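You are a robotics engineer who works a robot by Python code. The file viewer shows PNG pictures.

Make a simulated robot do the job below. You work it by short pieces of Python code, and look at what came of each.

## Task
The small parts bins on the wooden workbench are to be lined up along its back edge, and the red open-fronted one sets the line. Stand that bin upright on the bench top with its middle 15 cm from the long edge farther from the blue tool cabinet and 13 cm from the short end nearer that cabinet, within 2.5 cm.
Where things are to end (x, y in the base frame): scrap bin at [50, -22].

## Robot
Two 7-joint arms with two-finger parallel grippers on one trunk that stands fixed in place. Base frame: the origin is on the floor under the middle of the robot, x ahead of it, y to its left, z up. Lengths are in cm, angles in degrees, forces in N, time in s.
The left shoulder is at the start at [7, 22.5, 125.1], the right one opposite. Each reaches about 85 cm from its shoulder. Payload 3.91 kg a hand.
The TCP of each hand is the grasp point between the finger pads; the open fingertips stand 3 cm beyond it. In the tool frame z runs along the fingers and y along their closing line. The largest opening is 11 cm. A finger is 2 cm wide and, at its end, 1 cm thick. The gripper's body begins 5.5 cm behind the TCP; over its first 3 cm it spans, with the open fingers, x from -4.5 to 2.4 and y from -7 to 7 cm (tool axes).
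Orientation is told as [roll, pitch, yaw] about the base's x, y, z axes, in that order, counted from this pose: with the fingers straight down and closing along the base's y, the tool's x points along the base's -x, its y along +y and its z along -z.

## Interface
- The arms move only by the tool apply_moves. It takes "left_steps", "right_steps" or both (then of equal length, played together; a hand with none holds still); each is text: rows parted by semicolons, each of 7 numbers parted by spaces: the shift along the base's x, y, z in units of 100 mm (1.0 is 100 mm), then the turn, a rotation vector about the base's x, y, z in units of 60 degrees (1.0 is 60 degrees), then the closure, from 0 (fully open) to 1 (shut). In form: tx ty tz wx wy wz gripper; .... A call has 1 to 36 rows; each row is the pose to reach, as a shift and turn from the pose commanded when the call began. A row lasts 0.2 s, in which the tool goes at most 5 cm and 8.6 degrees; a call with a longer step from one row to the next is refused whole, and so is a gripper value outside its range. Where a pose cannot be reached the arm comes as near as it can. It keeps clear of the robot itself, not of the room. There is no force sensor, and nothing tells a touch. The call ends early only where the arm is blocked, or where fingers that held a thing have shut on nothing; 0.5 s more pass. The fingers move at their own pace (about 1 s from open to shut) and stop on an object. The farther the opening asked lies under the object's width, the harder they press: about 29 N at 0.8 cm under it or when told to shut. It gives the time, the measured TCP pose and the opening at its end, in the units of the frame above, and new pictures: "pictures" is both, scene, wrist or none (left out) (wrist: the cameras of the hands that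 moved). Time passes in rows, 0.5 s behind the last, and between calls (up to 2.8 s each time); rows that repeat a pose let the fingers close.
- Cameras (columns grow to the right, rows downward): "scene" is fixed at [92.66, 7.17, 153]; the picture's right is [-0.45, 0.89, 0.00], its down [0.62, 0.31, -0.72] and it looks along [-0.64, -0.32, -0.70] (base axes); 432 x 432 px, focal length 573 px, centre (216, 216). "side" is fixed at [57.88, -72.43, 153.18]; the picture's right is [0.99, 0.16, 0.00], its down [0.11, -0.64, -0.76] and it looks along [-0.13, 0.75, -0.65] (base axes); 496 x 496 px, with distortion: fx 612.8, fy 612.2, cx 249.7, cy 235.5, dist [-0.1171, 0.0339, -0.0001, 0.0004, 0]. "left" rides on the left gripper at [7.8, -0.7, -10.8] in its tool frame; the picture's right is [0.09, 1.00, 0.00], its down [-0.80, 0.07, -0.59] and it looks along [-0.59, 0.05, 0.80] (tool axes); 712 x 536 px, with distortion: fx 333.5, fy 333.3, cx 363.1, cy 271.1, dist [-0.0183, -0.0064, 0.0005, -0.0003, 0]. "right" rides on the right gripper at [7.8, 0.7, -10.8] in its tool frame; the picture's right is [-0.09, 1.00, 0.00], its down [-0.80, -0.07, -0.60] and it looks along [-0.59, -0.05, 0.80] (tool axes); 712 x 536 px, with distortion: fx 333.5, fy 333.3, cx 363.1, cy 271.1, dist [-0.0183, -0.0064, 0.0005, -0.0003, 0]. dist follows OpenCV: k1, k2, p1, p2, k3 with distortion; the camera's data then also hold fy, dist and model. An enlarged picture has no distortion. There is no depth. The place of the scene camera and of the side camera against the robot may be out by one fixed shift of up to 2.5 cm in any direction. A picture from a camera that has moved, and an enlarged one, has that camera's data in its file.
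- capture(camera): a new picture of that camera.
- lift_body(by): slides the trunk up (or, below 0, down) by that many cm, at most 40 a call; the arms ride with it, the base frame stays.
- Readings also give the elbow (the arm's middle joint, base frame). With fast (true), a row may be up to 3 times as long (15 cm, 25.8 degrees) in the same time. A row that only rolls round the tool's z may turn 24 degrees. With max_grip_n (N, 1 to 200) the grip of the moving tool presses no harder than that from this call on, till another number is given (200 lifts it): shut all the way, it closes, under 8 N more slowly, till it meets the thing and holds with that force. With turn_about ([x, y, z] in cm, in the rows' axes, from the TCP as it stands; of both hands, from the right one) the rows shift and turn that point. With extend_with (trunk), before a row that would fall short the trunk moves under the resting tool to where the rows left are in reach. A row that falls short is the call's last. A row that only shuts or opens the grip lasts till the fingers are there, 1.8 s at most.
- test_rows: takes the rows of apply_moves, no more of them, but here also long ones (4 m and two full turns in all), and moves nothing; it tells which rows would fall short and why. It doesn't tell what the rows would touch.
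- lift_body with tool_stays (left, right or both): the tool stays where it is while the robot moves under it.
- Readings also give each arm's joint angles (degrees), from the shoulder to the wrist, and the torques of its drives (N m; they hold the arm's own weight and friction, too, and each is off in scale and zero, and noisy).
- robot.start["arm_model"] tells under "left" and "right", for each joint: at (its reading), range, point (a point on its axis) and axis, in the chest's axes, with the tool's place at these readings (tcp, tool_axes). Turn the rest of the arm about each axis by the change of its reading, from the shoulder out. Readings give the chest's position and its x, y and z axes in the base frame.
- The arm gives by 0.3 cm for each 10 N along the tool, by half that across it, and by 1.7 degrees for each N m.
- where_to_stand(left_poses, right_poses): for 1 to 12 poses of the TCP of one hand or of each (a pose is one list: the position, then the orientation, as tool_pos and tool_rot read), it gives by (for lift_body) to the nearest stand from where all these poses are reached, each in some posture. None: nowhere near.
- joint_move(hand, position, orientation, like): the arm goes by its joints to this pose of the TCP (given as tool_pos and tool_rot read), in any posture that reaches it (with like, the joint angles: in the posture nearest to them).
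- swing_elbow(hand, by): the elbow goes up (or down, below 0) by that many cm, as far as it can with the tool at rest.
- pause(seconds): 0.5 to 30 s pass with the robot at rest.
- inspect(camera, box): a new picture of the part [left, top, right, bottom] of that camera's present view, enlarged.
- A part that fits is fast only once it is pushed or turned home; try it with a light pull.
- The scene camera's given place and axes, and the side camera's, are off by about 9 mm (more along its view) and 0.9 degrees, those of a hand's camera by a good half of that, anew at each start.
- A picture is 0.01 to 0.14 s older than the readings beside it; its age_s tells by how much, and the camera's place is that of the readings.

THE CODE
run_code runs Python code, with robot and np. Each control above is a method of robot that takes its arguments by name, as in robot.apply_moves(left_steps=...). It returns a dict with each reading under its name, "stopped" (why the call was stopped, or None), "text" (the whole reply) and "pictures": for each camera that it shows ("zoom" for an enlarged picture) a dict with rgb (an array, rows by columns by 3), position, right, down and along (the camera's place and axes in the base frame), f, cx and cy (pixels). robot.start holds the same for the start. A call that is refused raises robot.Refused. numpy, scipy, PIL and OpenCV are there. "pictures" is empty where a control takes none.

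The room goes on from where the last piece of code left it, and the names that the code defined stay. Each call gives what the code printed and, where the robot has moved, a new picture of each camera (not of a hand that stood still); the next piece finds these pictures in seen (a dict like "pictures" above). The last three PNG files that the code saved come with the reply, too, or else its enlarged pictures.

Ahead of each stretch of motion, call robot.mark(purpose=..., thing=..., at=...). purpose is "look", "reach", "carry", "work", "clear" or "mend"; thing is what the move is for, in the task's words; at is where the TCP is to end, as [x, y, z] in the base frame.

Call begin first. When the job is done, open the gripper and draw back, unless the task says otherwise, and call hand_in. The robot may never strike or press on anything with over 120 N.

Request:
begin()

```text
The code runs in /workdir/runs/start0.
t: 0.0
left_tool_pos: [51.13, 2.35, 120.88]
left_tool_rot: [0.0, 0.0, -0.1]
left_gripper_width: 10.96
left_joint angles: [134.5, 4.7, -116.7, 74.4, -83.7, 48.0, 151.7]
left_joint torques: [15.69, 2.43, 6.11, -7.5, -0.09, 0.14, 0.12]
left_elbow: [29.25, 22.98, 145.53]
right_tool_pos: [38.8, -44.71, 112.75]
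right_tool_rot: [0.1, 0.2, 0.0]
right_gripper_width: 11.0
right_joint angles: [-1.0, 122.8, 3.1, 108.5, -80.1, 31.4, 112.5]
right_joint torques: [7.51, 15.88, 4.72, -2.34, -0.05, -0.05, -0.11]
right_elbow: [9.43, -47.78, 141.46]
trunk travel left (down, up): [-74.6, 19.4]
chest position: [0.46, -0.27, 125.08]
chest axes: [[1.0, 0.0, -0.0036], [0.0, 1.0, 0.0019], [0.0036, -0.0019, 1.0]]
at 0 s; pictures: scene, right, left, side
```

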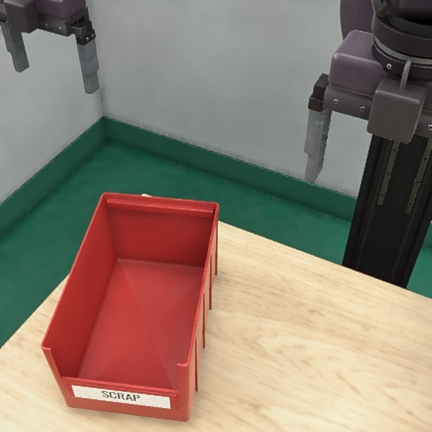

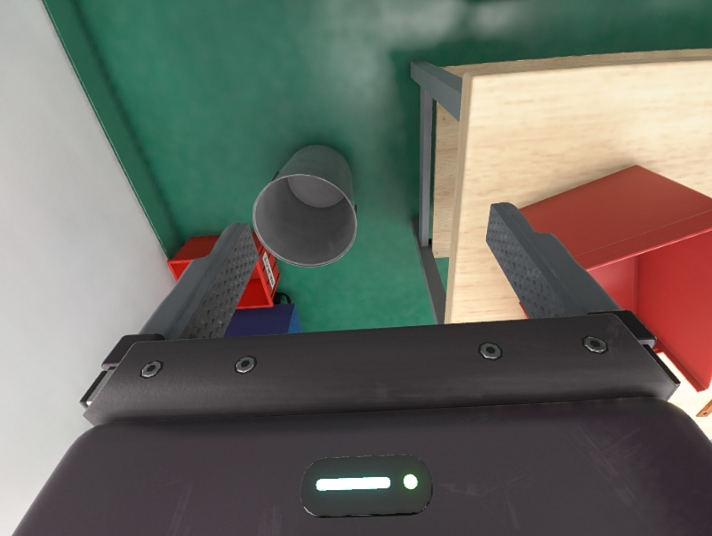

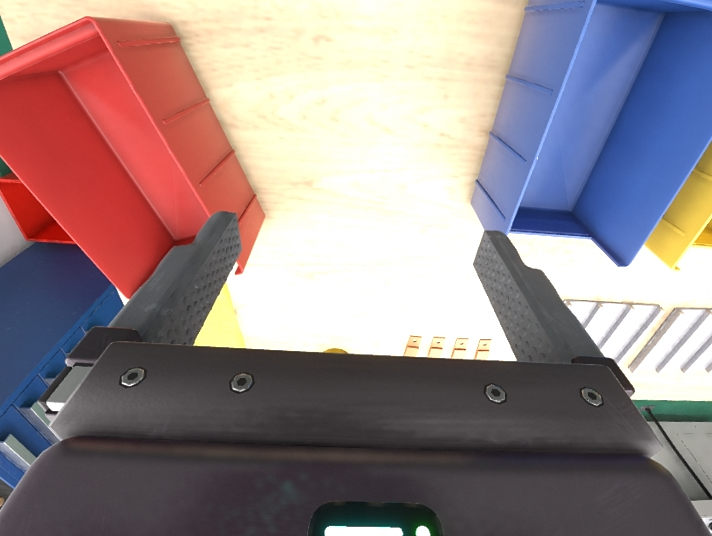

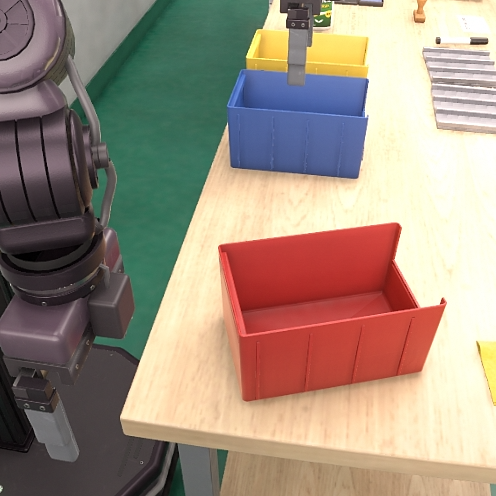

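```python
from PIL import Image
import cv2
S=robot.start
print(S.keys())
for k,p in S['pictures'].items():
    print(k,{a:(b if a!='rgb' else b.shape) for a,b in p.items()})
    Image.fromarray(p['rgb']).resize((p['rgb'].shape[1]*2,p['rgb'].shape[0]*2),Image.LANCZOS).save(f's_{k}.png')
print(S['arm_model'])
import os; print(os.getcwd(), os.listdir('.'))
```

```text
dict_keys(['stopped', 'text', 't', 'left_tool_pos', 'left_tool_rot', 'left_gripper_width', 'left_joint angles', 'left_joint torques', 'left_elbow', 'right_tool_pos', 'right_tool_rot', 'right_gripper_width', 'right_joint angles', 'right_joint torques', 'right_elbow', 'trunk travel left (down, up)', 'chest position', 'chest axes', 'pictures', 'arm_model'])
scene {'position': array([ 92.66,   7.17, 153.  ]), 'right': array([-0.4493,  0.8934,  0.    ]), 'down': array([ 0.6229,  0.3133, -0.7168]), 'along': array([-0.6404, -0.3221, -0.6973]), 'f': 572.7, 'cx': 216.0, 'cy': 216.0, 'age_s': 0.076, 'rgb': (432, 432, 3)}
right {'position': array([ 31.09, -44.21, 123.55]), 'right': array([0.0877, 0.9962, 0.0023]), 'down': array([ 0.8012, -0.0719,  0.5942]), 'along': array([ 0.592 , -0.0503, -0.8043]), 'f': 333.5, 'cx': 363.1, 'cy': 271.1, 'fy': 333.3, 'dist': array([-0.0183, -0.0064,  0.0005, -0.0003,  0.    ]), 'model': 'radial', 'age_s': 0.072, 'rgb': (536, 712, 3)}
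left {'position': array([ 43.34,   1.57, 131.65]), 'right': array([-0.087 ,  0.9962,  0.0016]), 'down': array([0.8017, 0.069 , 0.5938]), 'along': array([ 0.5914,  0.0529, -0.8046]), 'f': 333.5, 'cx': 363.1, 'cy': 271.1, 'fy': 333.3, 'dist': array([-0.0183, -0.0064,  0.0005, -0.0003,  0.    ]), 'model': 'radial', 'age_s': 0.092, 'rgb': (536, 712, 3)}
side {'position': array([ 57.88, -72.43, 153.18]), 'right': array([0.9864, 0.1646, 0.    ]), 'down': array([ 0.1068, -0.6399, -0.761 ]), 'along': array([-0.1252,  0.7506, -0.6487]), 'f': 612.8, 'cx': 249.7, 'cy': 235.5, 'fy': 612.2, 'dist': array([-1.171e-01,  3.390e-02, -1.000e-04,  4.000e-04,  0.000e+00]), 'model': 'radial', 'age_s': 0.075, 'rgb': (496, 496, 3)}
{'left': {'at': [134.51, 4.69, -116.66, 74.41, -83.66, 48.05, 151.66], 'range': [[-66.0, 170.0], [-23.0, 147.0], [-147.0, 147.0], [2.0, 144.0], [-84.0, 84.0], [-115.0, 115.0], [-172.0, 172.0]], 'point': [[6.55, 15.74, 0.01], [6.55, 22.74, 0.0], [12.92, 23.49, 6.31], [28.53, 23.45, 20.5], [45.21, 0.26, 20.07], [50.15, 2.89, 15.08], [50.19, 2.88, 9.58]], 'axis': [[0.0, -1.0, 0.0019], [-0.7036, 0.0014, 0.7106], [-0.7082, -0.0831, -0.7011], [0.6027, 0.4459, -0.6617], [-0.5834, -0.3196, -0.7467], [-0.4746, 0.8802, -0.0059], [-0.0068, 0.0031, 1.0]], 'slides': [False, False, False, False, False, False, False], 'tcp': [50.28, 2.83, -3.92], 'tool_axes': [[-1.0, 0.0002, -0.0068], [0.0002, 1.0, -0.0031], [0.0068, -0.0031, -1.0]]}, 'right': {'at': [-0.95, 122.75, 3.08, 108.48, -80.11, 31.38, 112.45], 'range': [[-66.0, 170.0], [-23.0, 147.0], [-147.0, 147.0], [2.0, 144.0], [-84.0, 84.0], [-115.0, 115.0], [-172.0, 172.0]], 'point': [[6.55, -15.26, 0.07], [6.55, -22.26, 0.09], [6.61, -29.82, 4.97], [8.75, -47.4, 16.43], [36.34, -40.6, 13.45], [37.88, -44.23, 7.06], [37.91, -44.24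, 1.56]], 'axis': [[0.0, -1.0, 0.0019], [-0.9999, 0.0, 0.013], [0.007, -0.84, 0.5426], [-0.0428, 0.5418, 0.8394], [0.3232, -0.7875, 0.5248], [0.9239, 0.3825, 0.0048], [0.0063, -0.0027, -1.0]], 'slides': [False, False, False, False, False, False, False], 'tcp': [38.0, -44.28, -11.94], 'tool_axes': [[-1.0, -0.0006, -0.0063], [-0.0006, 1.0, -0.0027], [0.0063, -0.0027, -1.0]]}}
/workdir/runs/start0 ['now.json', '.link', 's_left.png', '.new', '.mark', '.shown', 's_scene.png', 'printed.txt', 's_side.png', 'pics', 's_right.png']
at 0 s; pictures: s_right.png, s_left.png, s_side.png
```

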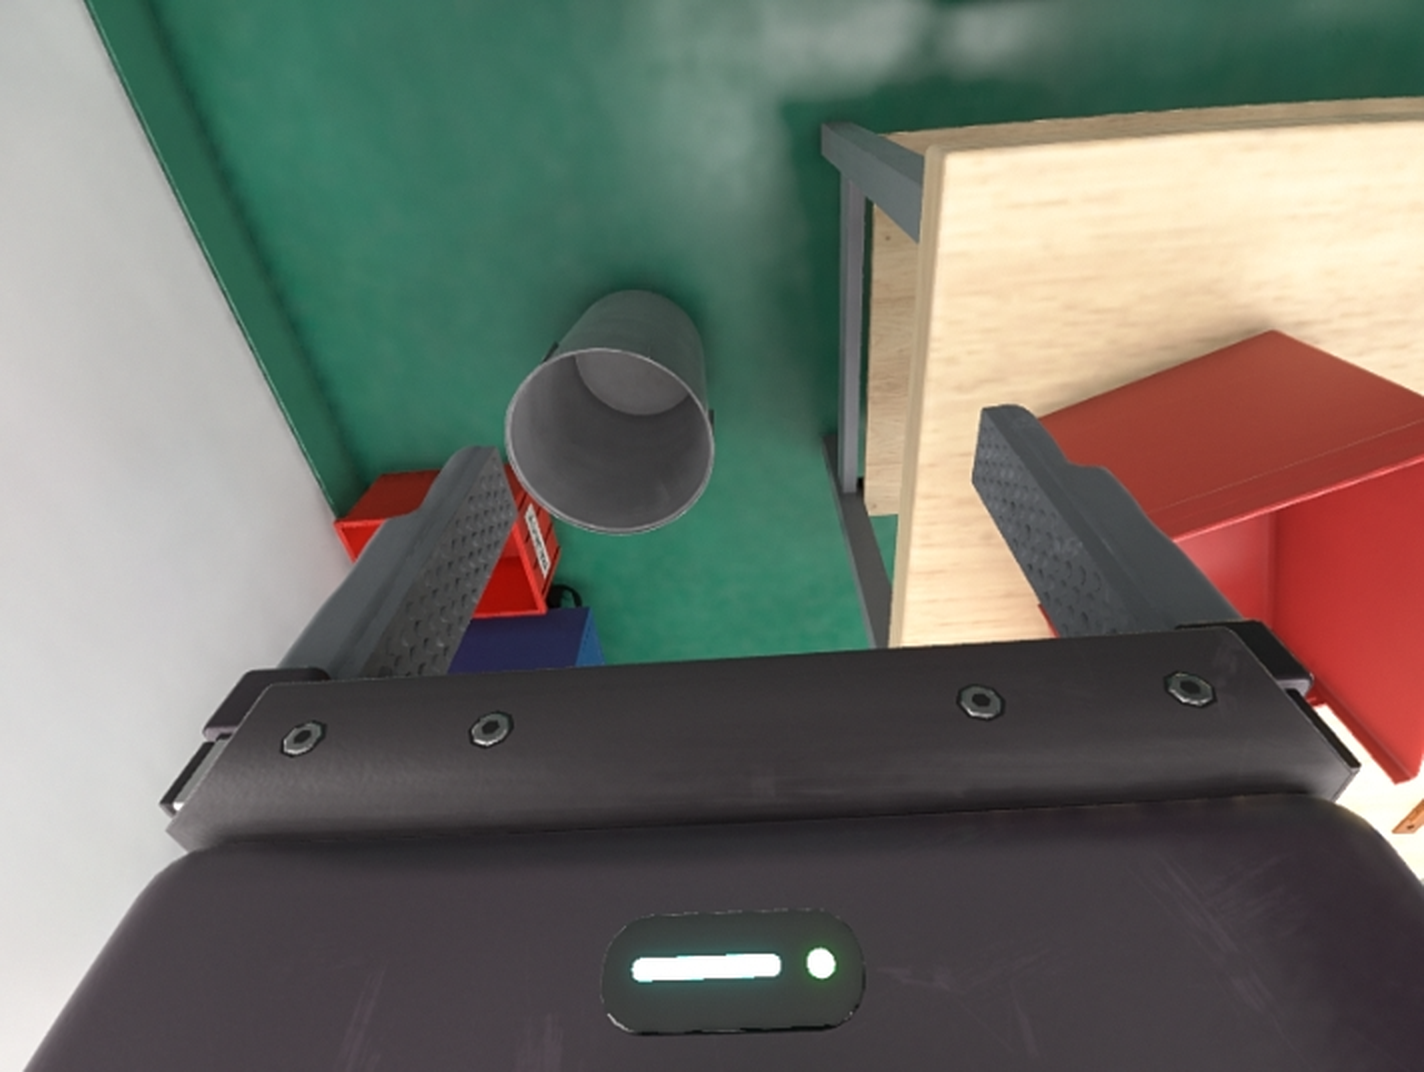

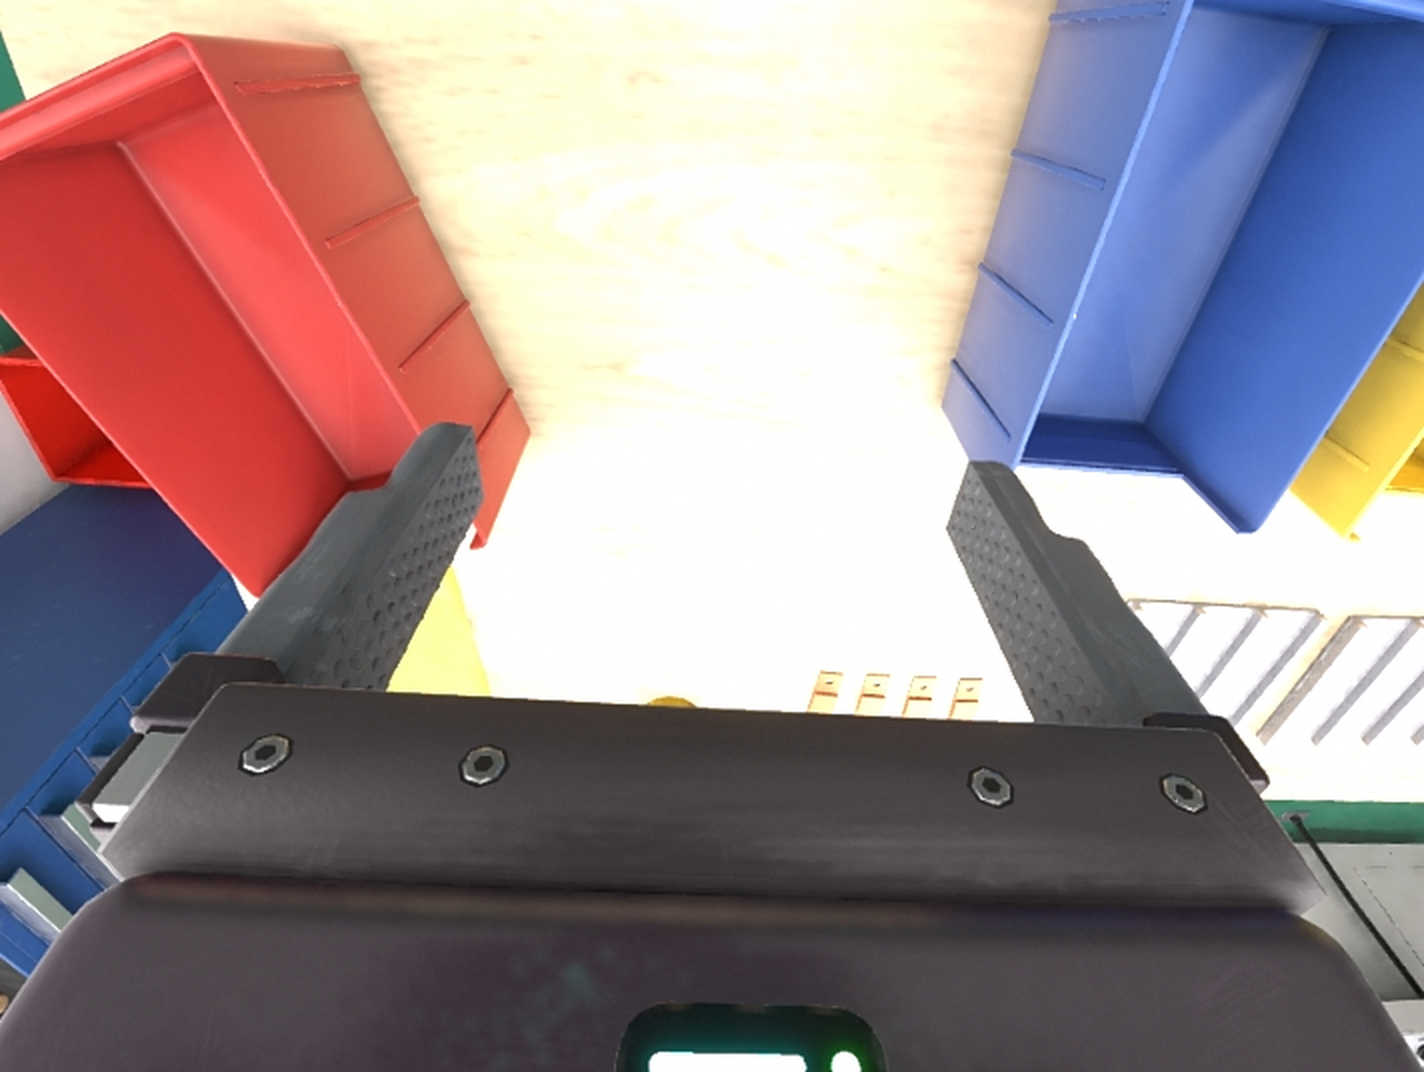

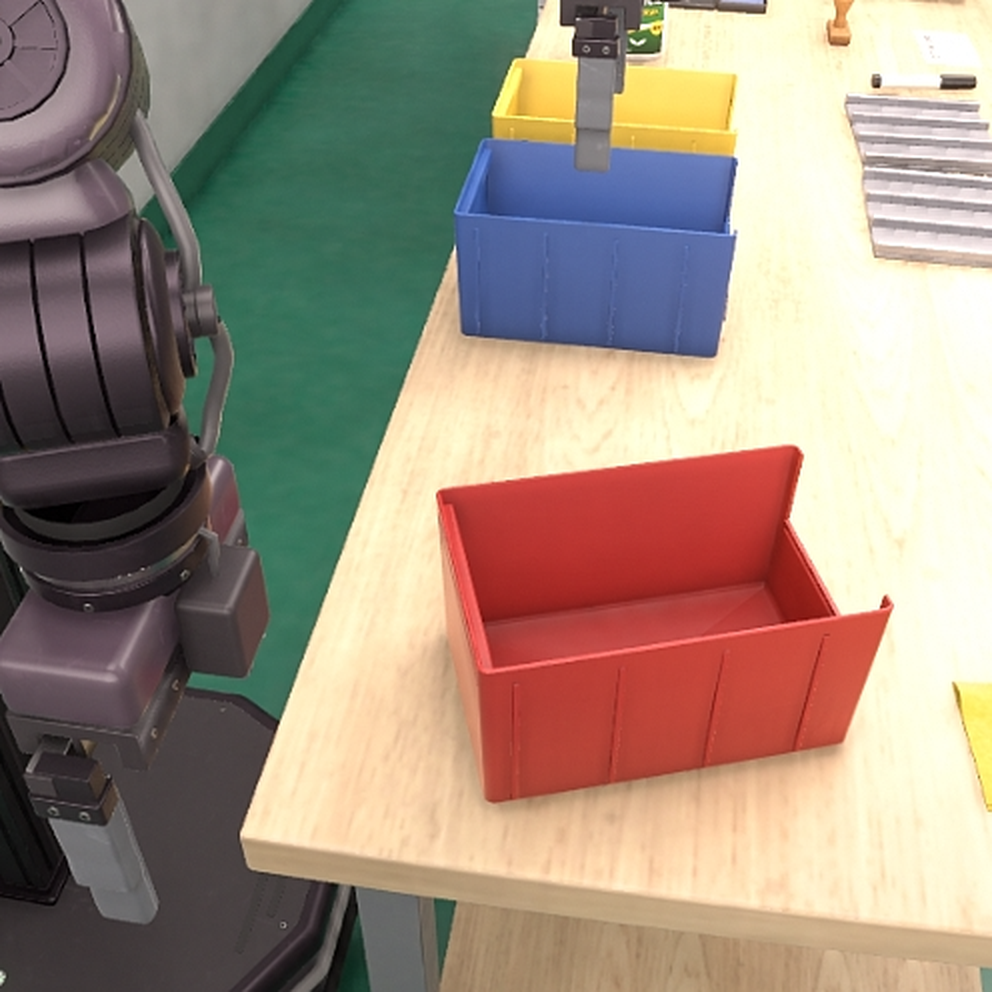

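```python
def ray(p,uv):
    K=np.array([[p['f'],0,p['cx']],[0,p.get('fy',p['f']),p['cy']],[0,0,1.]])
    d=np.array(p.get('dist',np.zeros(5)),float)
    x=cv2.undistortPoints(np.array([[uv]],float),K,d)[0,0]
    v=x[0]*np.array(p['right'])+x[1]*np.array(p['down'])+np.array(p['along'])
    return np.array(p['position'],float),v/np.linalg.norm(v)
def proj(p,X):
    X=np.atleast_2d(np.array(X,float))-np.array(p['position'])
    R=np.array([p['right'],p['down'],p['along']])
    K=np.array([[p['f'],0,p['cx']],[0,p.get('fy',p['f']),p['cy']],[0,0,1.]])
    d=np.array(p.get('dist',np.zeros(5)),float)
    return cv2.projectPoints(X@R.T,np.zeros(3),np.zeros(3),K,d)[0][:,0]
def tri(obs):
    A=np.zeros((3,3));b=np.zeros(3);rs=[]
    for p,uv in obs:
        o,v=ray(p,uv);M=np.eye(3)-np.outer(v,v);A+=M;b+=M@o;rs.append((o,M))
    X=np.linalg.solve(A,b)
    return X.round(2),[round(float(np.linalg.norm(M@(X-o))),2) for o,M in rs]
def onz(p,uv,z):
    o,v=ray(p,uv);return (o+v*(z-o[2])/v[2]).round(2)
P=S['pictures'];sc,sd,L,R=P['scene'],P['side'],P['left'],P['right']
print('bench corner',tri([(sd,(121,418)),(R,(470,76))]))
print('rim back-left',tri([(sd,(219,246)),(sc,(218,204)),(L,(89,17))]))
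print('rim back-right',tri([(sd,(240,336)),(sc,(103,193))]))
print('rim front-left',tri([(sd,(400,223)),(sc,(186,365)),(L,(241,273))]))
print('rim front-right',tri([(sd,(445,304)),(sc,(42,347)),(L,(128,298))]))
print('bot back-left',tri([(L,(171,23)),(R,(637,165))]))
print('bot front-left',tri([(L,(265,216)),(sc,(188,420))]))
print('bot front-right',tri([(sd,(421,371)),(sc,(68,406))]))
z1=robot.inspect(camera='scene',box=[20,180,260,430])['pictures']['zoom']
z2=robot.inspect(camera='side',box=[200,200,460,420])['pictures']['zoom']
print(z1['rgb'].shape,z2['rgb'].shape)
```

```text
bench corner (array([ 35.61, -34.56,  88.96]), [0.25, 0.25])
rim back-left (array([ 44.43, -17.04, 103.03]), [0.35, 0.34, 0.58])
rim back-right (array([ 49.83, -30.88, 103.22]), [0.1, 0.1])
rim front-left (array([ 66.64,  -9.32, 102.89]), [0.63, 0.26, 0.75])
rim front-right (array([ 71.44, -23.14, 102.96]), [0.6, 0.21, 0.7])
bot back-left (array([ 44.41, -17.54,  90.7 ]), [0.04, 0.04])
bot front-left (array([ 66.07, -10.07,  89.18]), [0.21, 0.21])
bot front-right (array([ 71.5 , -22.69,  90.79]), [0.03, 0.03])
(432, 432, 3) (496, 496, 3)
at 0 s; pictures: 002_zoom.png, 003_zoom.png
```

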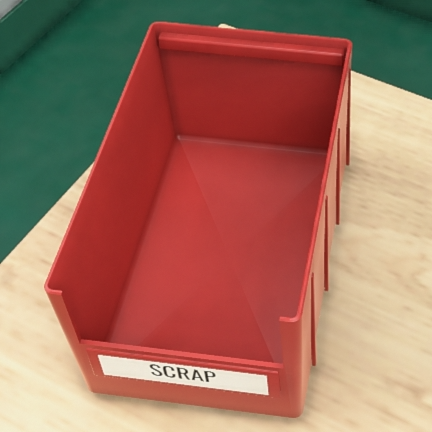

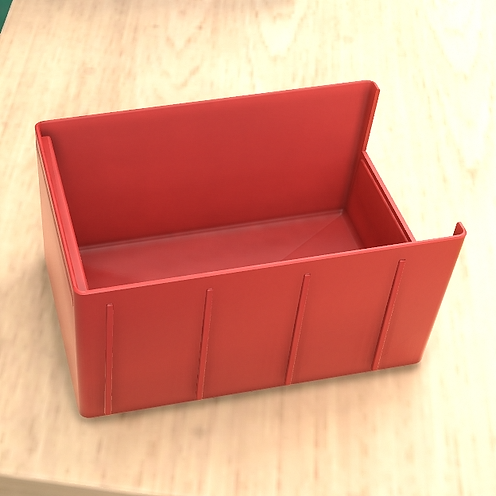

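```python
from scipy.optimize import least_squares
from scipy.spatial.transform import Rotation as Rot
def adj(p,e):
    q=dict(p);r=Rot.from_rotvec(np.radians(e[3:]))
    q['position']=np.array(p['position'])+e[:3]
    for k in('right','down','along'):q[k]=r.apply(p[k])
    return q
def binpt(b,sx,sy,top):
    x,y,yaw,Ln,W,H,z=b;c,s=np.cos(np.radians(yaw)),np.sin(np.radians(yaw))
    u,v=sx*Ln/2,sy*W/2
    return np.array([x+c*u-s*v,y+s*u+c*v,z+top*H])
cams=['scene','side','left','right']
obs=[('side',(-1,1,1),(219,246)),('scene',(-1,1,1),(218.5,204)),('left',(-1,1,1),(89,16)),
('side',(-1,-1,1),(240,336)),('scene',(-1,-1,1),(103,192.5)),
('side',(1,1,1),(400.5,222.5)),('scene',(1,1,1),(187,365.5)),('left',(1,1,1),(241,274)),
('side',(1,-1,1),(446,304)),('scene',(1,-1,1),(41,348)),('left',(1,-1,1),(128,299)),
('left',(-1,1,0),(171,23)),('right',(-1,1,0),(637,165)),('left',(1,1,0),(265,216)),('scene',(1,1,0),(189,421)),
('side',(1,-1,0),(421,371)),('scene',(1,-1,0),(67,406)),('side',(-1,-1,0),(243,401))]
edges=[('side','long',(227,130)),('side','long',(170,285)),('side','long',(263,28)),('side','short',(495,469)),('side','short',(300,442)),
('right','long',(711,61)),('right','short',(451,322)),('scene','long',(220,221)),('scene','long',(431,298)),('scene','short',(0,349))]
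def res(x):
    b=x[:7];cx,cy,by=x[7:10];E=x[10:].reshape(4,6);C={k:adj(P[k],E[i]) for i,k in enumerate(cams)}
    r=[]
    for k,s,uv in obs:r+=list((proj(C[k],binpt(b,*s))[0]-uv)/1.2)
    cor=np.array([cx,cy,b[6]])
    r+=list((proj(C['side'],cor)[0]-(121,418))/1.5)+list((proj(C['right'],cor)[0]-(470,76))/1.5)
    a=np.radians(by)
    for k,w,uv in edges:
        o,v=ray(C[k],uv);X=o+v*(b[6]-o[2])/v[2]-cor
        n=np.array([np.cos(a),np.sin(a),0]) if w=='long' else np.array([-np.sin(a),np.cos(a),0])
        r.append(X@n/0.3)
    for i in range(4):
        r+=list(E[i,:3]/(1.2 if i<2 else 0.3))+list(E[i,3:]/(0.55 if i<2 else 0.3))
    return np.array(r)
x0=np.r_[58,-20,19.5,23.5,15,13,90,35,-35,0,np.zeros(24)]
f=least_squares(res,x0)
np.set_printoptions(suppress=True,precision=2)
print(f.x[:10]);print(f.x[10:].reshape(4,6));print(f.fun)
print('sd',np.sqrt(np.diag(np.linalg.inv(f.jac.T@f.jac)))[:10])
E=f.x[10:].reshape(4,6);C={k:adj(P[k],E[i]) for i,k in enumerate(cams)};B=f.x[:7]
print('blue bottom',onz(C['side'],(231,167),B[6]),onz(C['side'],(358,178),B[6]))
a=np.radians(B[2]);ux=np.array([np.cos(a),np.sin(a),0]);uy=np.array([-np.sin(a),np.cos(a),0])
for uv in[(257,399),(306,391),(354,383),(399,375)]:
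    X=onz(C['side'],uv,B[6])-np.r_[B[:2],0];print('rib',X@ux,X@uy)
```

```text
[ 57.59 -20.3   19.88  23.17  14.48  12.59  90.26  35.27 -35.31  -0.08]
[[-1.35 -0.78 -0.32  0.52 -0.2   0.51]
 [-0.76  0.42  0.09 -0.7   0.22 -0.19]
 [ 0.2   0.13  0.09  0.16  0.05 -0.1 ]
 [-0.07 -0.11 -0.07 -0.08  0.12  0.13]]
[ 1.09 -0.38 -2.03 -0.47  0.35  1.8   0.59 -0.41  1.33  0.46 -1.76  0.08
 -0.87 -1.11 -0.66 -1.13 -1.09  0.05  1.97 -0.56 -0.85  0.05 -0.02 -2.64
  0.52 -1.14  1.51  1.96  0.27  1.63  2.25  0.67 -1.09  1.05 -0.5   1.41
 -0.22 -1.17 -0.08  1.08  0.94  0.81 -0.71 -0.76  0.32 -0.22  1.43  0.92
  0.4   0.17 -1.13 -0.65 -0.27  0.95 -0.36  0.93 -0.63  0.35  0.08 -1.27
  0.41 -0.34  0.67  0.45  0.29  0.55  0.18 -0.34 -0.23 -0.37 -0.24 -0.28
  0.38  0.42]
sd [0.29 0.27 0.28 0.21 0.15 0.16 0.44 0.26 0.28 0.3 ]
blue bottom [38.76 17.21 90.26] [61.44 17.37 90.26]
rib -9.755973616256645 -7.0592687174603395
rib -3.676340889375636 -7.067386983124473
rib 2.4315036027538635 -7.085708008295922
rib 8.341066900386114 -7.064222402000456
at 0 s; pictures: none, as the robot has not moved
```

```python
G=np.r_[B[:2],0]-0.6*ux-7.2*uy;print(G)
p0=np.array(S['right_tool_pos'])
def fmt(rows):return '; '.join(' '.join(f'{v:.4f}' for v in r) for r in rows)
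def row(d,yaw,g):return list(np.array(d)/10)+[0,0,yaw/60,g]
rows=[row(np.r_[G[:2],108.5]-p0,19.9,.5),row(np.r_[G[:2],100.5]-p0,19.9,.5),row(np.r_[G[:2],103.5]-p0,19.9,.5),row(np.array([49.5,-29.3,103.5])-p0,0,.5),row(np.array([49.5,-29.3,100.5])-p0,0,.5),row(np.array([49.5,-29.3,114])-p0,0,.5)]
print(robot.test_rows(right_steps=fmt(rows))['text'])
```

```text
[ 59.48 -27.28   0.  ]
right hand would fall short: row 1, 2, 3 (row 1: joint 2, 5 at its end (1 is at the shoulder); short by 1.3 cm and 1.0 degrees; another posture of the arm reaches the last pose; with extend_with the robot looks for a place from which the rows are in reach)
at 0 s; pictures: scene, side
```

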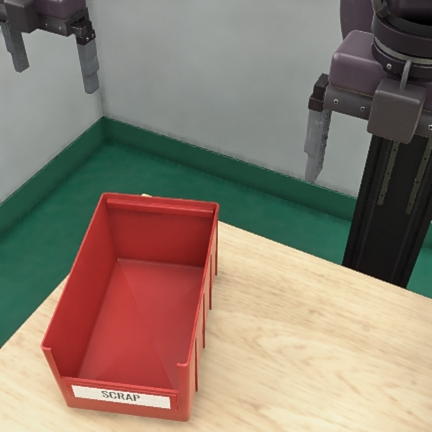

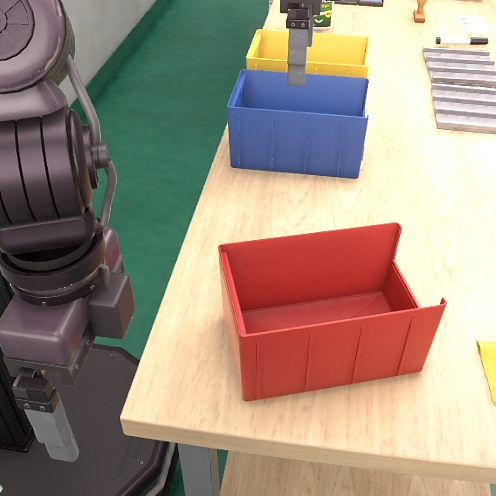

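```python
GL=np.r_[B[:2],0]-0.6*ux+7.2*uy;print(GL)
pl=np.array(S['left_tool_pos'])
rows=[row(np.r_[GL[:2],108.5]-pl,19.9,.5),row(np.r_[GL[:2],100.5]-pl,19.9,.5),row(np.r_[GL[:2],103.5]-pl,19.9,.5),row(np.array([49.5,-14.9,103.5])-pl,0,.5),row(np.array([49.5,-14.9,100.5])-pl,0,.5),row(np.array([49.5,-14.9,114])-pl,0,.5)]
print(robot.test_rows(left_steps=fmt(rows))['text'])
print(robot.where_to_stand(right_poses=[[59.5,-27.3,108.5,0,0,20],[59.5,-27.3,100.5,0,0,20],[49.5,-29.3,100.5,0,0,0],[49.5,-29.3,114,0,0,0]])['text'])
print(robot.where_to_stand(left_poses=[[54.6,-13.7,108.5,0,0,20],[54.6,-13.7,100.5,0,0,20],[49.5,-14.9,100.5,0,0,0],[49.5,-14.9,114,0,0,0]])['text'])
AM=S['arm_model'];cp=np.array(S['chest position']);ca=np.array(S['chest axes'])
def fk(h,q,dz=0):
    m=AM[h];Rm=np.eye(3);t=np.zeros(3);pts=[]
    for i in range(7):
        a=np.array(m['axis'][i]);a=a/np.linalg.norm(a);p=np.array(m['point'][i]);pts.append(Rm@p+t)
        Ri=Rot.from_rotvec(a*np.radians(q[i]-m['at'][i])).as_matrix()
        t=t+Rm@(p-Ri@p);Rm=Rm@Ri
    o=cp+[0,0,dz]
    return o+ca.T@(Rm@np.array(m['tcp'])+t), ca.T@Rm@np.array(m['tool_axes']).T,[o+ca.T@p for p in pts]
R0=np.diag([-1.,1,-1])
def ik(h,pos,rpy,q0,dz=0,w=0.003):
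    Rt=Rot.from_euler('xyz',rpy,degrees=True).as_matrix()@R0;rg=np.array(AM[h]['range'])
    def r(q):
        p,Rm,_=fk(h,q,dz);return np.r_[p-pos,np.degrees(Rot.from_matrix(Rm@Rt.T).as_rotvec())*.5,w*(q-q0)]
    s=least_squares(r,np.clip(q0,rg[:,0]+.1,rg[:,1]-.1),bounds=(rg[:,0],rg[:,1]))
    return s.x,np.linalg.norm(s.fun[:6])
for h,g,e in(('right',G,[49.5,-29.3]),('left',GL,[49.5,-14.9])):
    q=np.array(AM[h]['at']);print(h,fk(h,q)[0],q)
    for pos,y in((np.r_[g[:2],108.5],20),(np.r_[g[:2],100.5],20),(np.r_[e,100.5],0),(np.r_[e,114],0)):
        q,er=ik(h,pos,[0,0,y],q);print(pos,q,round(er,2),fk(h,q)[2][3])
```

```text
[ 54.58 -13.74   0.  ]
left hand would fall short: row 1, 2, 3, 4, 5, 6 (row 1: the arm would meet the robot's body; short by 5.7 cm and 5.0 degrees; no clear posture reaches the last pose from here; it does with the tool turned by [-15.0, 0.0, 0.0] degrees about the base axes; with extend_with the robot looks for a place from which the rows are in reach)
by: 0.0
by: None
right [ 38.42 -44.53 112.92] [ -0.95 122.75   3.08 108.48 -80.11  31.38 112.45]
[ 59.48 -27.28 108.5 ] [-64.77 147.    61.96  68.27 -84.    24.31 101.64] 0.87 [ 31.04 -37.39 135.39]
[ 59.48 -27.28 100.5 ] [-66.   147.    49.87  74.63 -67.71  25.76 110.06] 1.25 [ 31.28 -37.59 134.5 ]
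[ 49.5 -29.3 100.5] [-60.23 131.18  51.56  98.28 -72.28  16.74 135.55] 0.0 [ 25.79 -44.08 134.42]
[ 49.5 -29.3 114. ] [-42.64 135.98  49.89  94.73 -84.    31.57 130.58] 0.0 [ 23.29 -42.28 140.88]
left [ 50.73   2.57 120.98] [ 134.51    4.69 -116.66   74.41  -83.66   48.05  151.66]
[ 54.58 -13.74 108.5 ] [ 111.33  -23.   -114.3    39.88  -81.8    37.17  172.  ] 1.75 [ 32.37   9.07 134.12]
[ 54.58 -13.74 100.5 ] [ 100.41  -23.   -112.24   37.9   -79.02   26.33  172.  ] 1.41 [ 33.6    9.04 129.21]
[ 49.5 -14.9 100.5] [ 103.26  -22.73 -111.13   48.51  -78.1    26.47  161.74] 0.0 [ 33.41   9.16 130.58]
[ 49.5 -14.9 114. ] [ 129.59  -23.   -123.41   57.12  -65.61   56.48  172.  ] 0.64 [ 28.49   9.21 141.43]
at 0 s; pictures: scene, side
```

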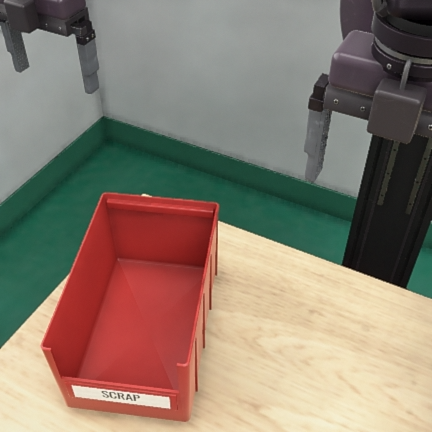

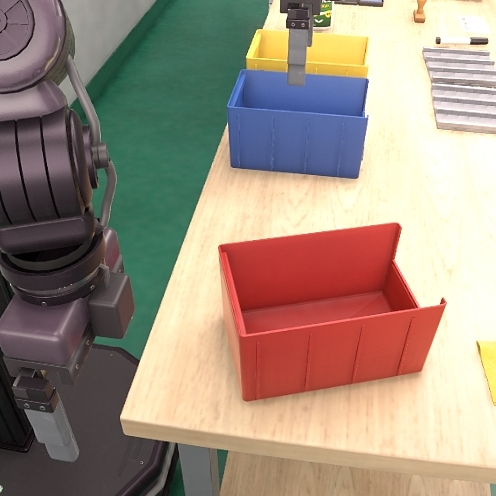

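```python
def RR(pitch,yaw):return Rot.from_euler('xyz',[0,pitch,yaw],degrees=True)
def row2(pos,r,g,pc,rc):return list((np.array(pos)-pc)/10)+list(np.degrees((r*rc.inv()).as_rotvec())/60)+[g]
r0=RR(0,0)
for pit in(-10,-15,-20):
    W=[(np.r_[G[:2],108.5],19.9),(np.r_[G[:2],100.7],19.9),(np.r_[G[:2],103.5],19.9),(np.array([49.5,-29.3,103.5]),0),(np.array([49.5,-29.3,100.7]),0),(np.array([48,-29.3,114]),0)]
    print(pit,robot.test_rows(right_steps=fmt([row2(p,RR(pit,y),.5,p0,r0) for p,y in W]))['text'])
    q=np.array(AM['right']['at'])
    for pos,y in W:
        q,er=ik('right',pos,[0,pit,y],q);print('  ',pos,q,round(er,2))
```

```text
-10 every row is in reach
   [ 59.48 -27.28 108.5 ] [-48.87 147.    37.83  83.76 -56.32  31.79 118.53] 0.0
   [ 59.48 -27.28 100.7 ] [-57.57 146.01  37.4   84.32 -49.62  24.66 120.52] 0.0
   [ 59.48 -27.28 103.5 ] [-54.29 146.11  37.61  84.54 -52.06  27.03 119.98] 0.0
   [ 49.5 -29.3 103.5] [-43.02 130.84  35.95 109.29 -59.75  14.25 142.71] 0.0
   [ 49.5 -29.3 100.7] [-46.74 131.    35.15 108.99 -56.7   11.27 142.97] 0.0
   [ 48.  -29.3 114. ] [-29.58 130.73  39.52 109.51 -71.82  25.73 140.28] 0.0
-15 every row is in reach
   [ 59.48 -27.28 108.5 ] [-44.02 145.74  31.73  89.79 -46.58  29.1  123.9 ] 0.0
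   [ 59.48 -27.28 100.7 ] [-53.2  145.09  31.15  89.81 -40.3   21.57 124.97] 0.0
   [ 59.48 -27.28 103.5 ] [-49.72 145.1   31.36  90.2  -42.6   24.09 124.71] 0.0
   [ 49.5 -29.3 103.5] [-36.7  132.26  27.61 113.97 -51.6   10.66 145.99] 0.0
   [ 49.5 -29.3 100.7] [-40.82 132.47  26.98 113.52 -48.67   7.4  146.03] 0.0
   [ 48.  -29.3 114. ] [-21.86 131.9   30.68 114.68 -63.06  23.4  144.41] 0.0
-20 every row is in reach
   [ 59.48 -27.28 108.5 ] [-42.29 141.89  31.32  94.1  -43.16  23.7  124.82] 0.0
   [ 59.48 -27.28 100.7 ] [-51.81 141.56  30.44  93.83 -36.57  16.19 125.16] 0.0
   [ 59.48 -27.28 103.5 ] [-48.2  141.45  30.73  94.32 -39.    18.7  125.14] 0.0
   [ 49.5 -29.3 103.5] [-34.68 129.6   25.93 117.6  -49.42   4.42 146.27] 0.0
   [ 49.5 -29.3 100.7] [-39.04 129.9   25.27 117.04 -46.31   1.05 146.02] 0.0
   [ 48.  -29.3 114. ] [-19.2  128.86  29.41 118.61 -61.39  17.77 145.74] 0.0
at 0 s; pictures: scene, side
```

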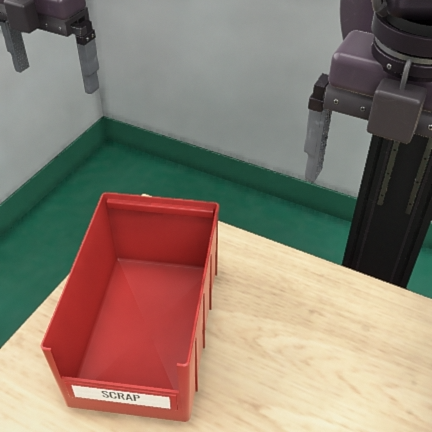

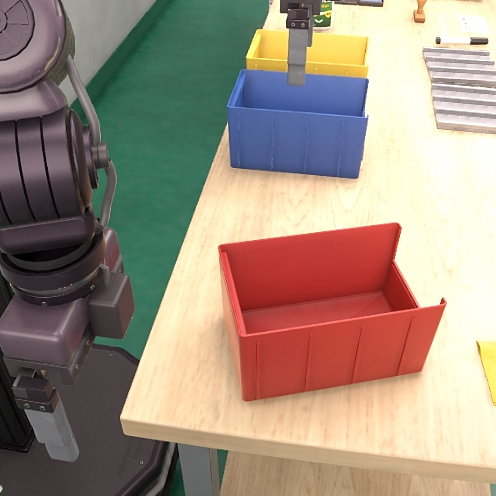

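```python
from scipy.spatial.transform import Slerp
PIT=-15
def ease(s):return s*s*(3-2*s)
Gp=np.r_[B[:2],100.6]-0.8*ux-7.15*uy
rg=RR(PIT,19.9);fz=rg.apply([0,0,-1])
pre=Gp-fz*8.2;print(Gp,pre)
sl=Slerp([0,1],Rot.concatenate([r0,rg]));N=12;rows=[]
for i in range(1,N+1):
    s=ease(i/N);p=p0+(pre-p0)*s;p[2]=p0[2]+(pre[2]-p0[2])*s**3
    rows.append(row2(p,sl(s),0.55*s,p0,r0))
print(robot.test_rows(right_steps=fmt(rows))['text'])
robot.mark(purpose='reach',thing='red scrap bin',at=[float(v) for v in Gp.round(1)])
o=robot.apply_moves(right_steps=fmt(rows));print(o['text'])
```

```text
[ 59.27 -27.3  100.6 ] [ 57.28 -28.02 108.52]
every row is in reach
t: 3.5
left_tool_pos: [51.11, 2.36, 120.89]
left_tool_rot: [0.1, 0.1, -0.1]
left_gripper_width: 10.96
left_joint angles: [134.5, 4.6, -116.5, 74.6, -83.7, 48.0, 151.8]
left_joint torques: [15.62, 2.17, 6.18, -7.64, -0.06, 0.13, 0.1]
left_elbow: [28.72, 23.12, 145.64]
right_tool_pos: [57.03, -28.02, 108.56]
right_tool_rot: [0.2, -14.9, 20.0]
right_gripper_width: 5.09
right_joint angles: [-42.7, 138.3, 36.8, 96.1, -53.8, 24.2, 121.1]
right_joint torques: [13.01, 6.78, 5.27, -3.27, 0.26, -0.07, -0.09]
right_elbow: [23.84, -41.29, 141.05]
right joints allow a turn about the tool's z of: [60.0, -300.0]
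trunk travel left (down, up): [-74.6, 19.4]
chest position: [0.52, -0.13, 125.24]
chest axes: [[1.0, 0.0, -0.0043], [0.0, 1.0, 0.0013], [0.0043, -0.0013, 1.0]]
at 4 s; pictures: scene, right, side
```

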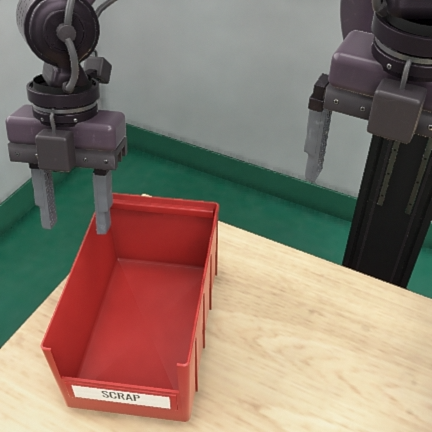

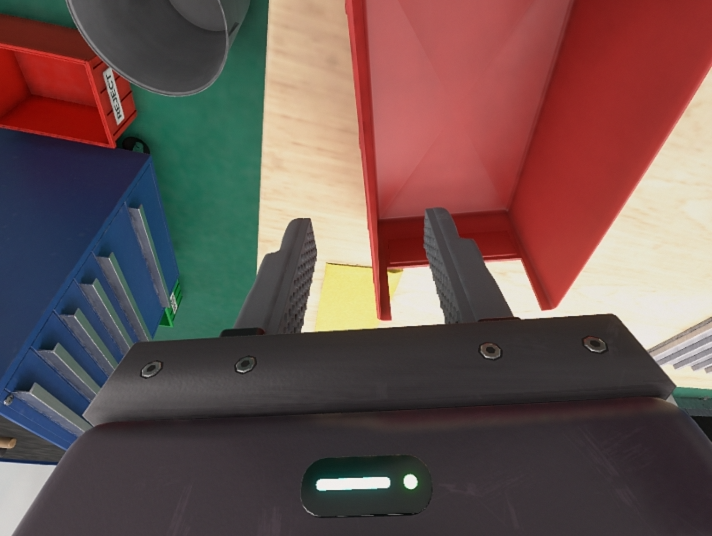

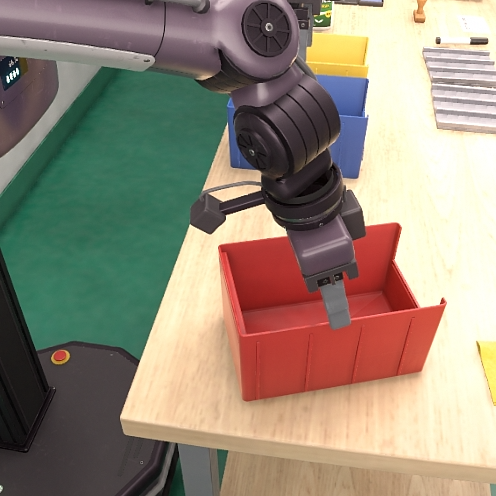

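```python
R1=seen['right'];R1a=adj(R1,E[3])
for uv in[(357,0),(366,110),(374,220),(381,318),(552,309),(711,68)]:
    print(uv,[ (((onz(c,uv,102.85)-Gp)@ux).round(2),((onz(c,uv,102.85)-Gp)@uy).round(2)) for c in(R1,R1a)])
print('short edge',[onz(R1a,uv,90.2) for uv in[(268,5),(258,250)]])
print(tri([(R1a,(381,320)),(C['side'],(446,304)),(C['scene'],(41,348))]),tri([(R1a,(554,309)),(C['side'],(400.5,222.5)),(C['scene'],(187,365.5))]))
tp=np.array(o['right_tool_pos'])
for k in('scene','side'):print(k,proj(C[k],[tp+3*fz+3*uy,tp+3*fz-3*uy]))
Image.fromarray(R1['rgb'][0:340,260:600]).resize((1020,1020),Image.LANCZOS).save('a.png')
```

```text
(357, 0) [(np.float64(-9.79), np.float64(0.65)), (np.float64(-9.94), np.float64(0.56))]
(366, 110) [(np.float64(-5.96), np.float64(0.67)), (np.float64(-6.14), np.float64(0.58))]
(374, 220) [(np.float64(0.41), np.float64(0.64)), (np.float64(0.17), np.float64(0.57))]
(381, 318) [(np.float64(11.4), np.float64(0.59)), (np.float64(11.04), np.float64(0.55))]
(552, 309) [(np.float64(11.8), np.float64(14.72)), (np.float64(11.38), np.float64(14.55))]
(711, 68) [(np.float64(-6.61), np.float64(14.91)), (np.float64(-6.82), np.float64(14.73))]
short edge [array([ 53.89, -34.84,  90.2 ]), array([ 77.98, -34.74,  90.2 ])]
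(array([ 70.97, -22.98, 102.58]), [0.55, 0.21, 0.46]) (array([ 65.96,  -9.2 , 102.56]), [0.52, 0.4, 0.27])
scene [[107.17 231.45]
 [ 56.05 226.39]]
side [[318.83 284.01]
 [334.49 325.49]]
at 4 s; pictures: a.png
```

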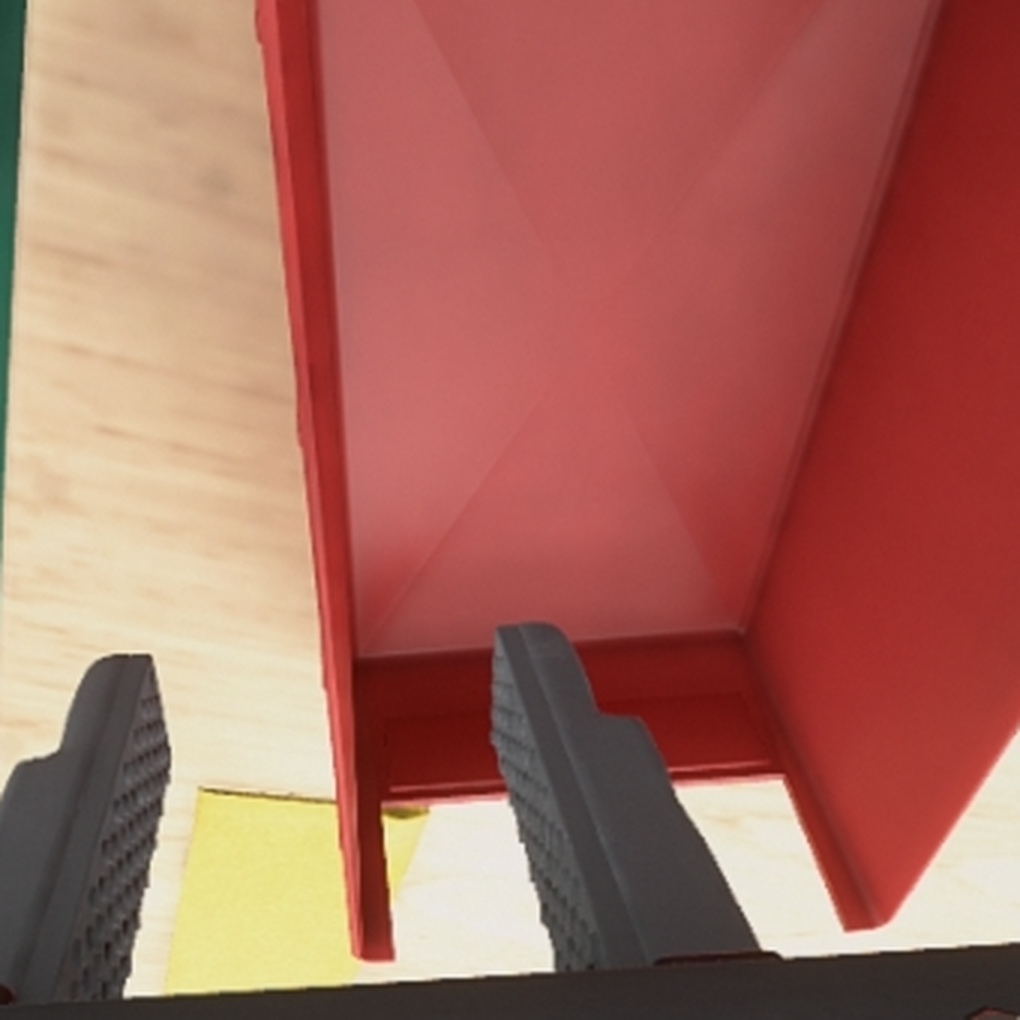

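```python
pc=np.array(o['right_tool_pos']);Gq=Gp+0.25*uy-0.2*ux;Gq[2]=100.5
N=6;rows=[row((Gq-pc)*ease(i/N),0,0.55+0.2*ease(i/N)) for i in range(1,N+1)]
rows+=[row(Gq-pc,0,1.0)]
o=robot.apply_moves(right_steps=fmt(rows));print(o['text'])
```

```text
t: 5.8
left_tool_pos: [51.09, 2.35, 120.9]
left_tool_rot: [0.1, 0.1, -0.1]
left_gripper_width: 10.96
left_joint angles: [134.6, 4.7, -116.5, 74.6, -83.7, 48.0, 151.9]
left_joint torques: [15.19, 2.03, 5.95, -7.9, -0.02, 0.17, 0.06]
left_elbow: [28.81, 23.21, 145.44]
right_tool_pos: [59.07, -26.99, 100.64]
right_tool_rot: [0.9, -15.1, 19.8]
right_gripper_width: 0.28
right_joint angles: [-54.9, 141.0, 36.6, 91.4, -45.2, 18.9, 122.3]
right_joint torques: [12.49, 5.49, 4.68, -2.49, 0.22, -0.39, -0.33]
right_elbow: [27.54, -40.47, 137.75]
right joints allow a turn about the tool's z of: [50.0, -300.0]
trunk travel left (down, up): [-74.6, 19.4]
chest position: [0.51, -0.13, 125.25]
chest axes: [[1.0, 0.0, -0.0043], [0.0, 1.0, 0.0013], [0.0043, -0.0013, 1.0]]
at 6 s; pictures: scene, right, side
```

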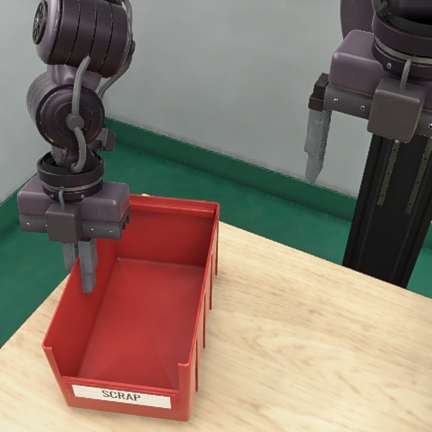

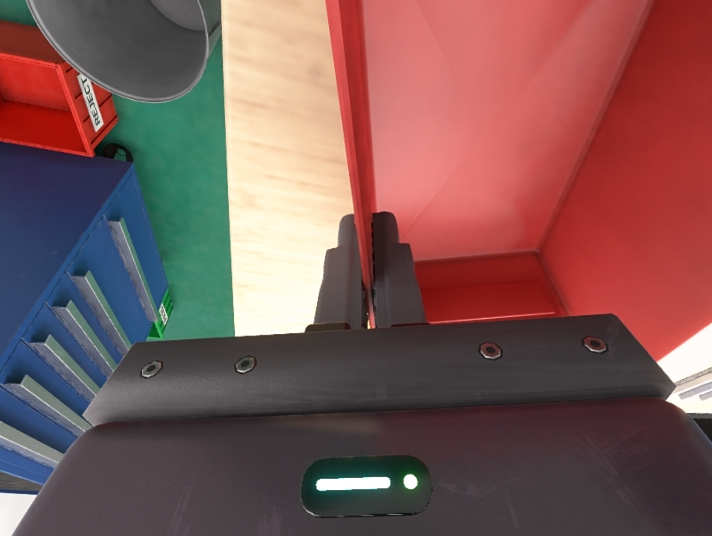

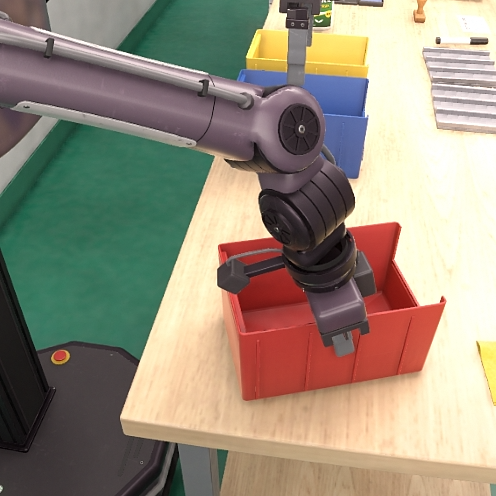

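```python
pc=np.array(o['right_tool_pos']);T=np.array([49.25,-29.05,pc[2]]);d=T-pc
zs=[0.6,1.8,2.7,3,3,3,3,3,3,2.8,2.2,1.3,0.6,0.15,-0.05]
rows=[]
for i,z in enumerate(zs):
    s=ease(float(np.clip((i-1)/10,0,1)))
    rows.append(row([d[0]*s,d[1]*s,z],-19.9*s,1.0))
print(robot.test_rows(right_steps=fmt(rows))['text'])
robot.mark(purpose='carry',thing='red scrap bin',at=[float(v) for v in T.round(1)])
o=robot.apply_moves(right_steps=fmt(rows));print(o['text'])
```

```text
every row is in reach
t: 9.0
left_tool_pos: [51.2, 2.31, 120.83]
left_tool_rot: [0.1, 0.0, -0.1]
left_gripper_width: 10.96
left_joint angles: [134.5, 4.7, -116.5, 74.5, -83.7, 48.0, 151.8]
left_joint torques: [14.96, 2.16, 5.8, -7.78, -0.07, 0.2, 0.07]
left_elbow: [29.28, 23.33, 145.92]
right_tool_pos: [49.25, -29.19, 100.63]
right_tool_rot: [0.9, -14.9, -0.2]
right_gripper_width: 0.28
right_joint angles: [-44.0, 126.9, 33.5, 114.4, -54.2, 5.0, 143.7]
right_joint torques: [10.05, 8.43, 5.06, -1.66, 0.06, -0.45, -0.16]
right_elbow: [21.41, -45.83, 137.65]
right joints allow a turn about the tool's z of: [30.0, -320.0]
trunk travel left (down, up): [-74.6, 19.4]
chest position: [0.47, -0.18, 125.25]
chest axes: [[1.0, 0.0, -0.0039], [0.0, 1.0, 0.0017], [0.0039, -0.0017, 1.0]]
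at 9 s; pictures: scene, right, side
```

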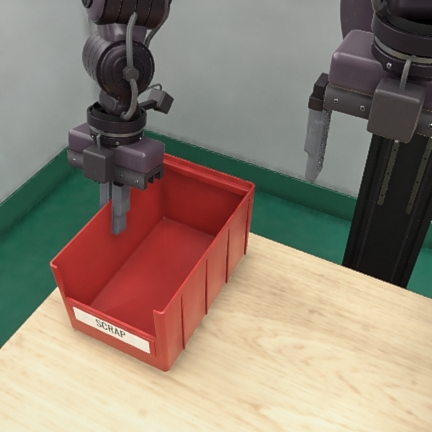

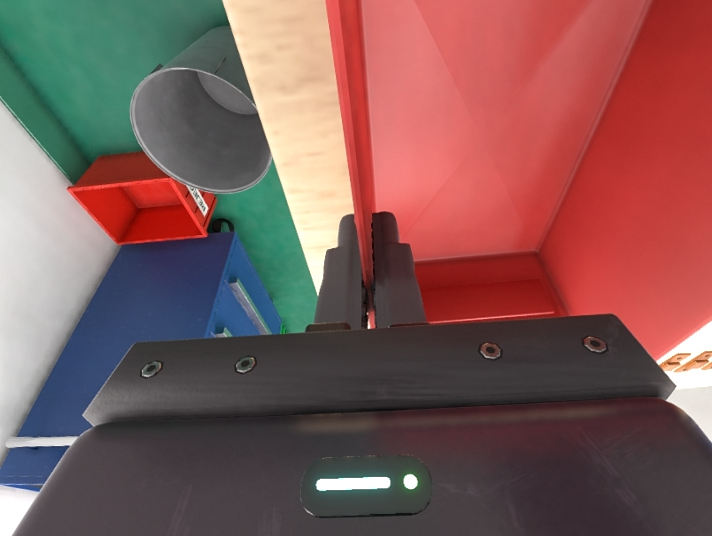

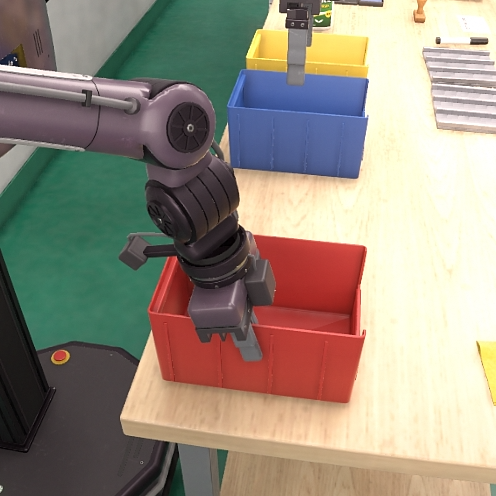

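```python
def fitbin(ob):
    def r(x):
        b=np.r_[x[:3],B[3:6],x[3]]
        return np.concatenate([proj(C[k],binpt(b,*s))[0]-uv for k,s,uv in ob])
    s=least_squares(r,[50,-22,0,90]);print('x y yaw z',s.x,'res',s.fun,'from edges',s.x[:2]-f.x[7:9])
fitbin([('side',(-1,-1,1),(149,312)),('side',(1,-1,1),(365,336)),('side',(1,1,1),(367,245)),('side',(-1,-1,0),(163,380)),('side',(1,-1,0),(349,403)),
('scene',(-1,1,1),(255,184)),('scene',(1,1,1),(162,314)),('scene',(1,-1,1),(50,264)),('scene',(1,1,0),(167,372)),('scene',(1,-1,0),(73,327))])
```

```text
x y yaw z [ 50.35 -22.07   0.09  90.41] res [ 1.39 -1.15 -2.02  0.17 -1.16  0.43 -0.75 -1.26  1.18  0.48 -2.27 -0.55
 -0.5  -1.57  1.84  0.16  0.79  2.27 -2.14  0.9 ] from edges [15.08 13.24]
at 9 s; pictures: none, as the robot has not moved
```

```python
pc=np.array(o['right_tool_pos']);d=np.array([-3.5,0,14.0])
rows=[row([0,0,0],0,0.6)];N=7
for i in range(1,N+1):
    s=ease(i/N);rows.append(row(d*s,0,0.6*(1-s)))
robot.mark(purpose='clear',thing='red scrap bin',at=[float(v) for v in (pc+d).round(1)])
o=robot.apply_moves(right_steps=fmt(rows));print(o['text'])
```

```text
t: 11.6
left_tool_pos: [51.25, 2.35, 120.8]
left_tool_rot: [0.1, 0.1, -0.1]
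left_gripper_width: 10.96
left_joint angles: [134.5, 4.5, -116.6, 74.3, -83.7, 48.1, 151.7]
left_joint torques: [15.3, 2.12, 6.08, -7.78, -0.05, 0.12, 0.13]
left_elbow: [28.91, 23.27, 145.61]
right_tool_pos: [45.79, -29.1, 114.56]
right_tool_rot: [0.3, -15.1, -0.1]
right_gripper_width: 10.98
right_joint angles: [-22.1, 124.6, 37.8, 119.3, -71.7, 20.9, 144.5]
right_joint torques: [8.74, 10.24, 4.81, -3.44, 0.24, -0.24, -0.1]
right_elbow: [15.31, -46.4, 141.38]
right joints allow a turn about the tool's z of: [30.0, -320.0]
trunk travel left (down, up): [-74.6, 19.4]
chest position: [0.58, -0.17, 125.23]
chest axes: [[1.0, 0.0, -0.0037], [0.0, 1.0, 0.0014], [0.0037, -0.0014, 1.0]]
at 12 s; pictures: scene, right, side
```

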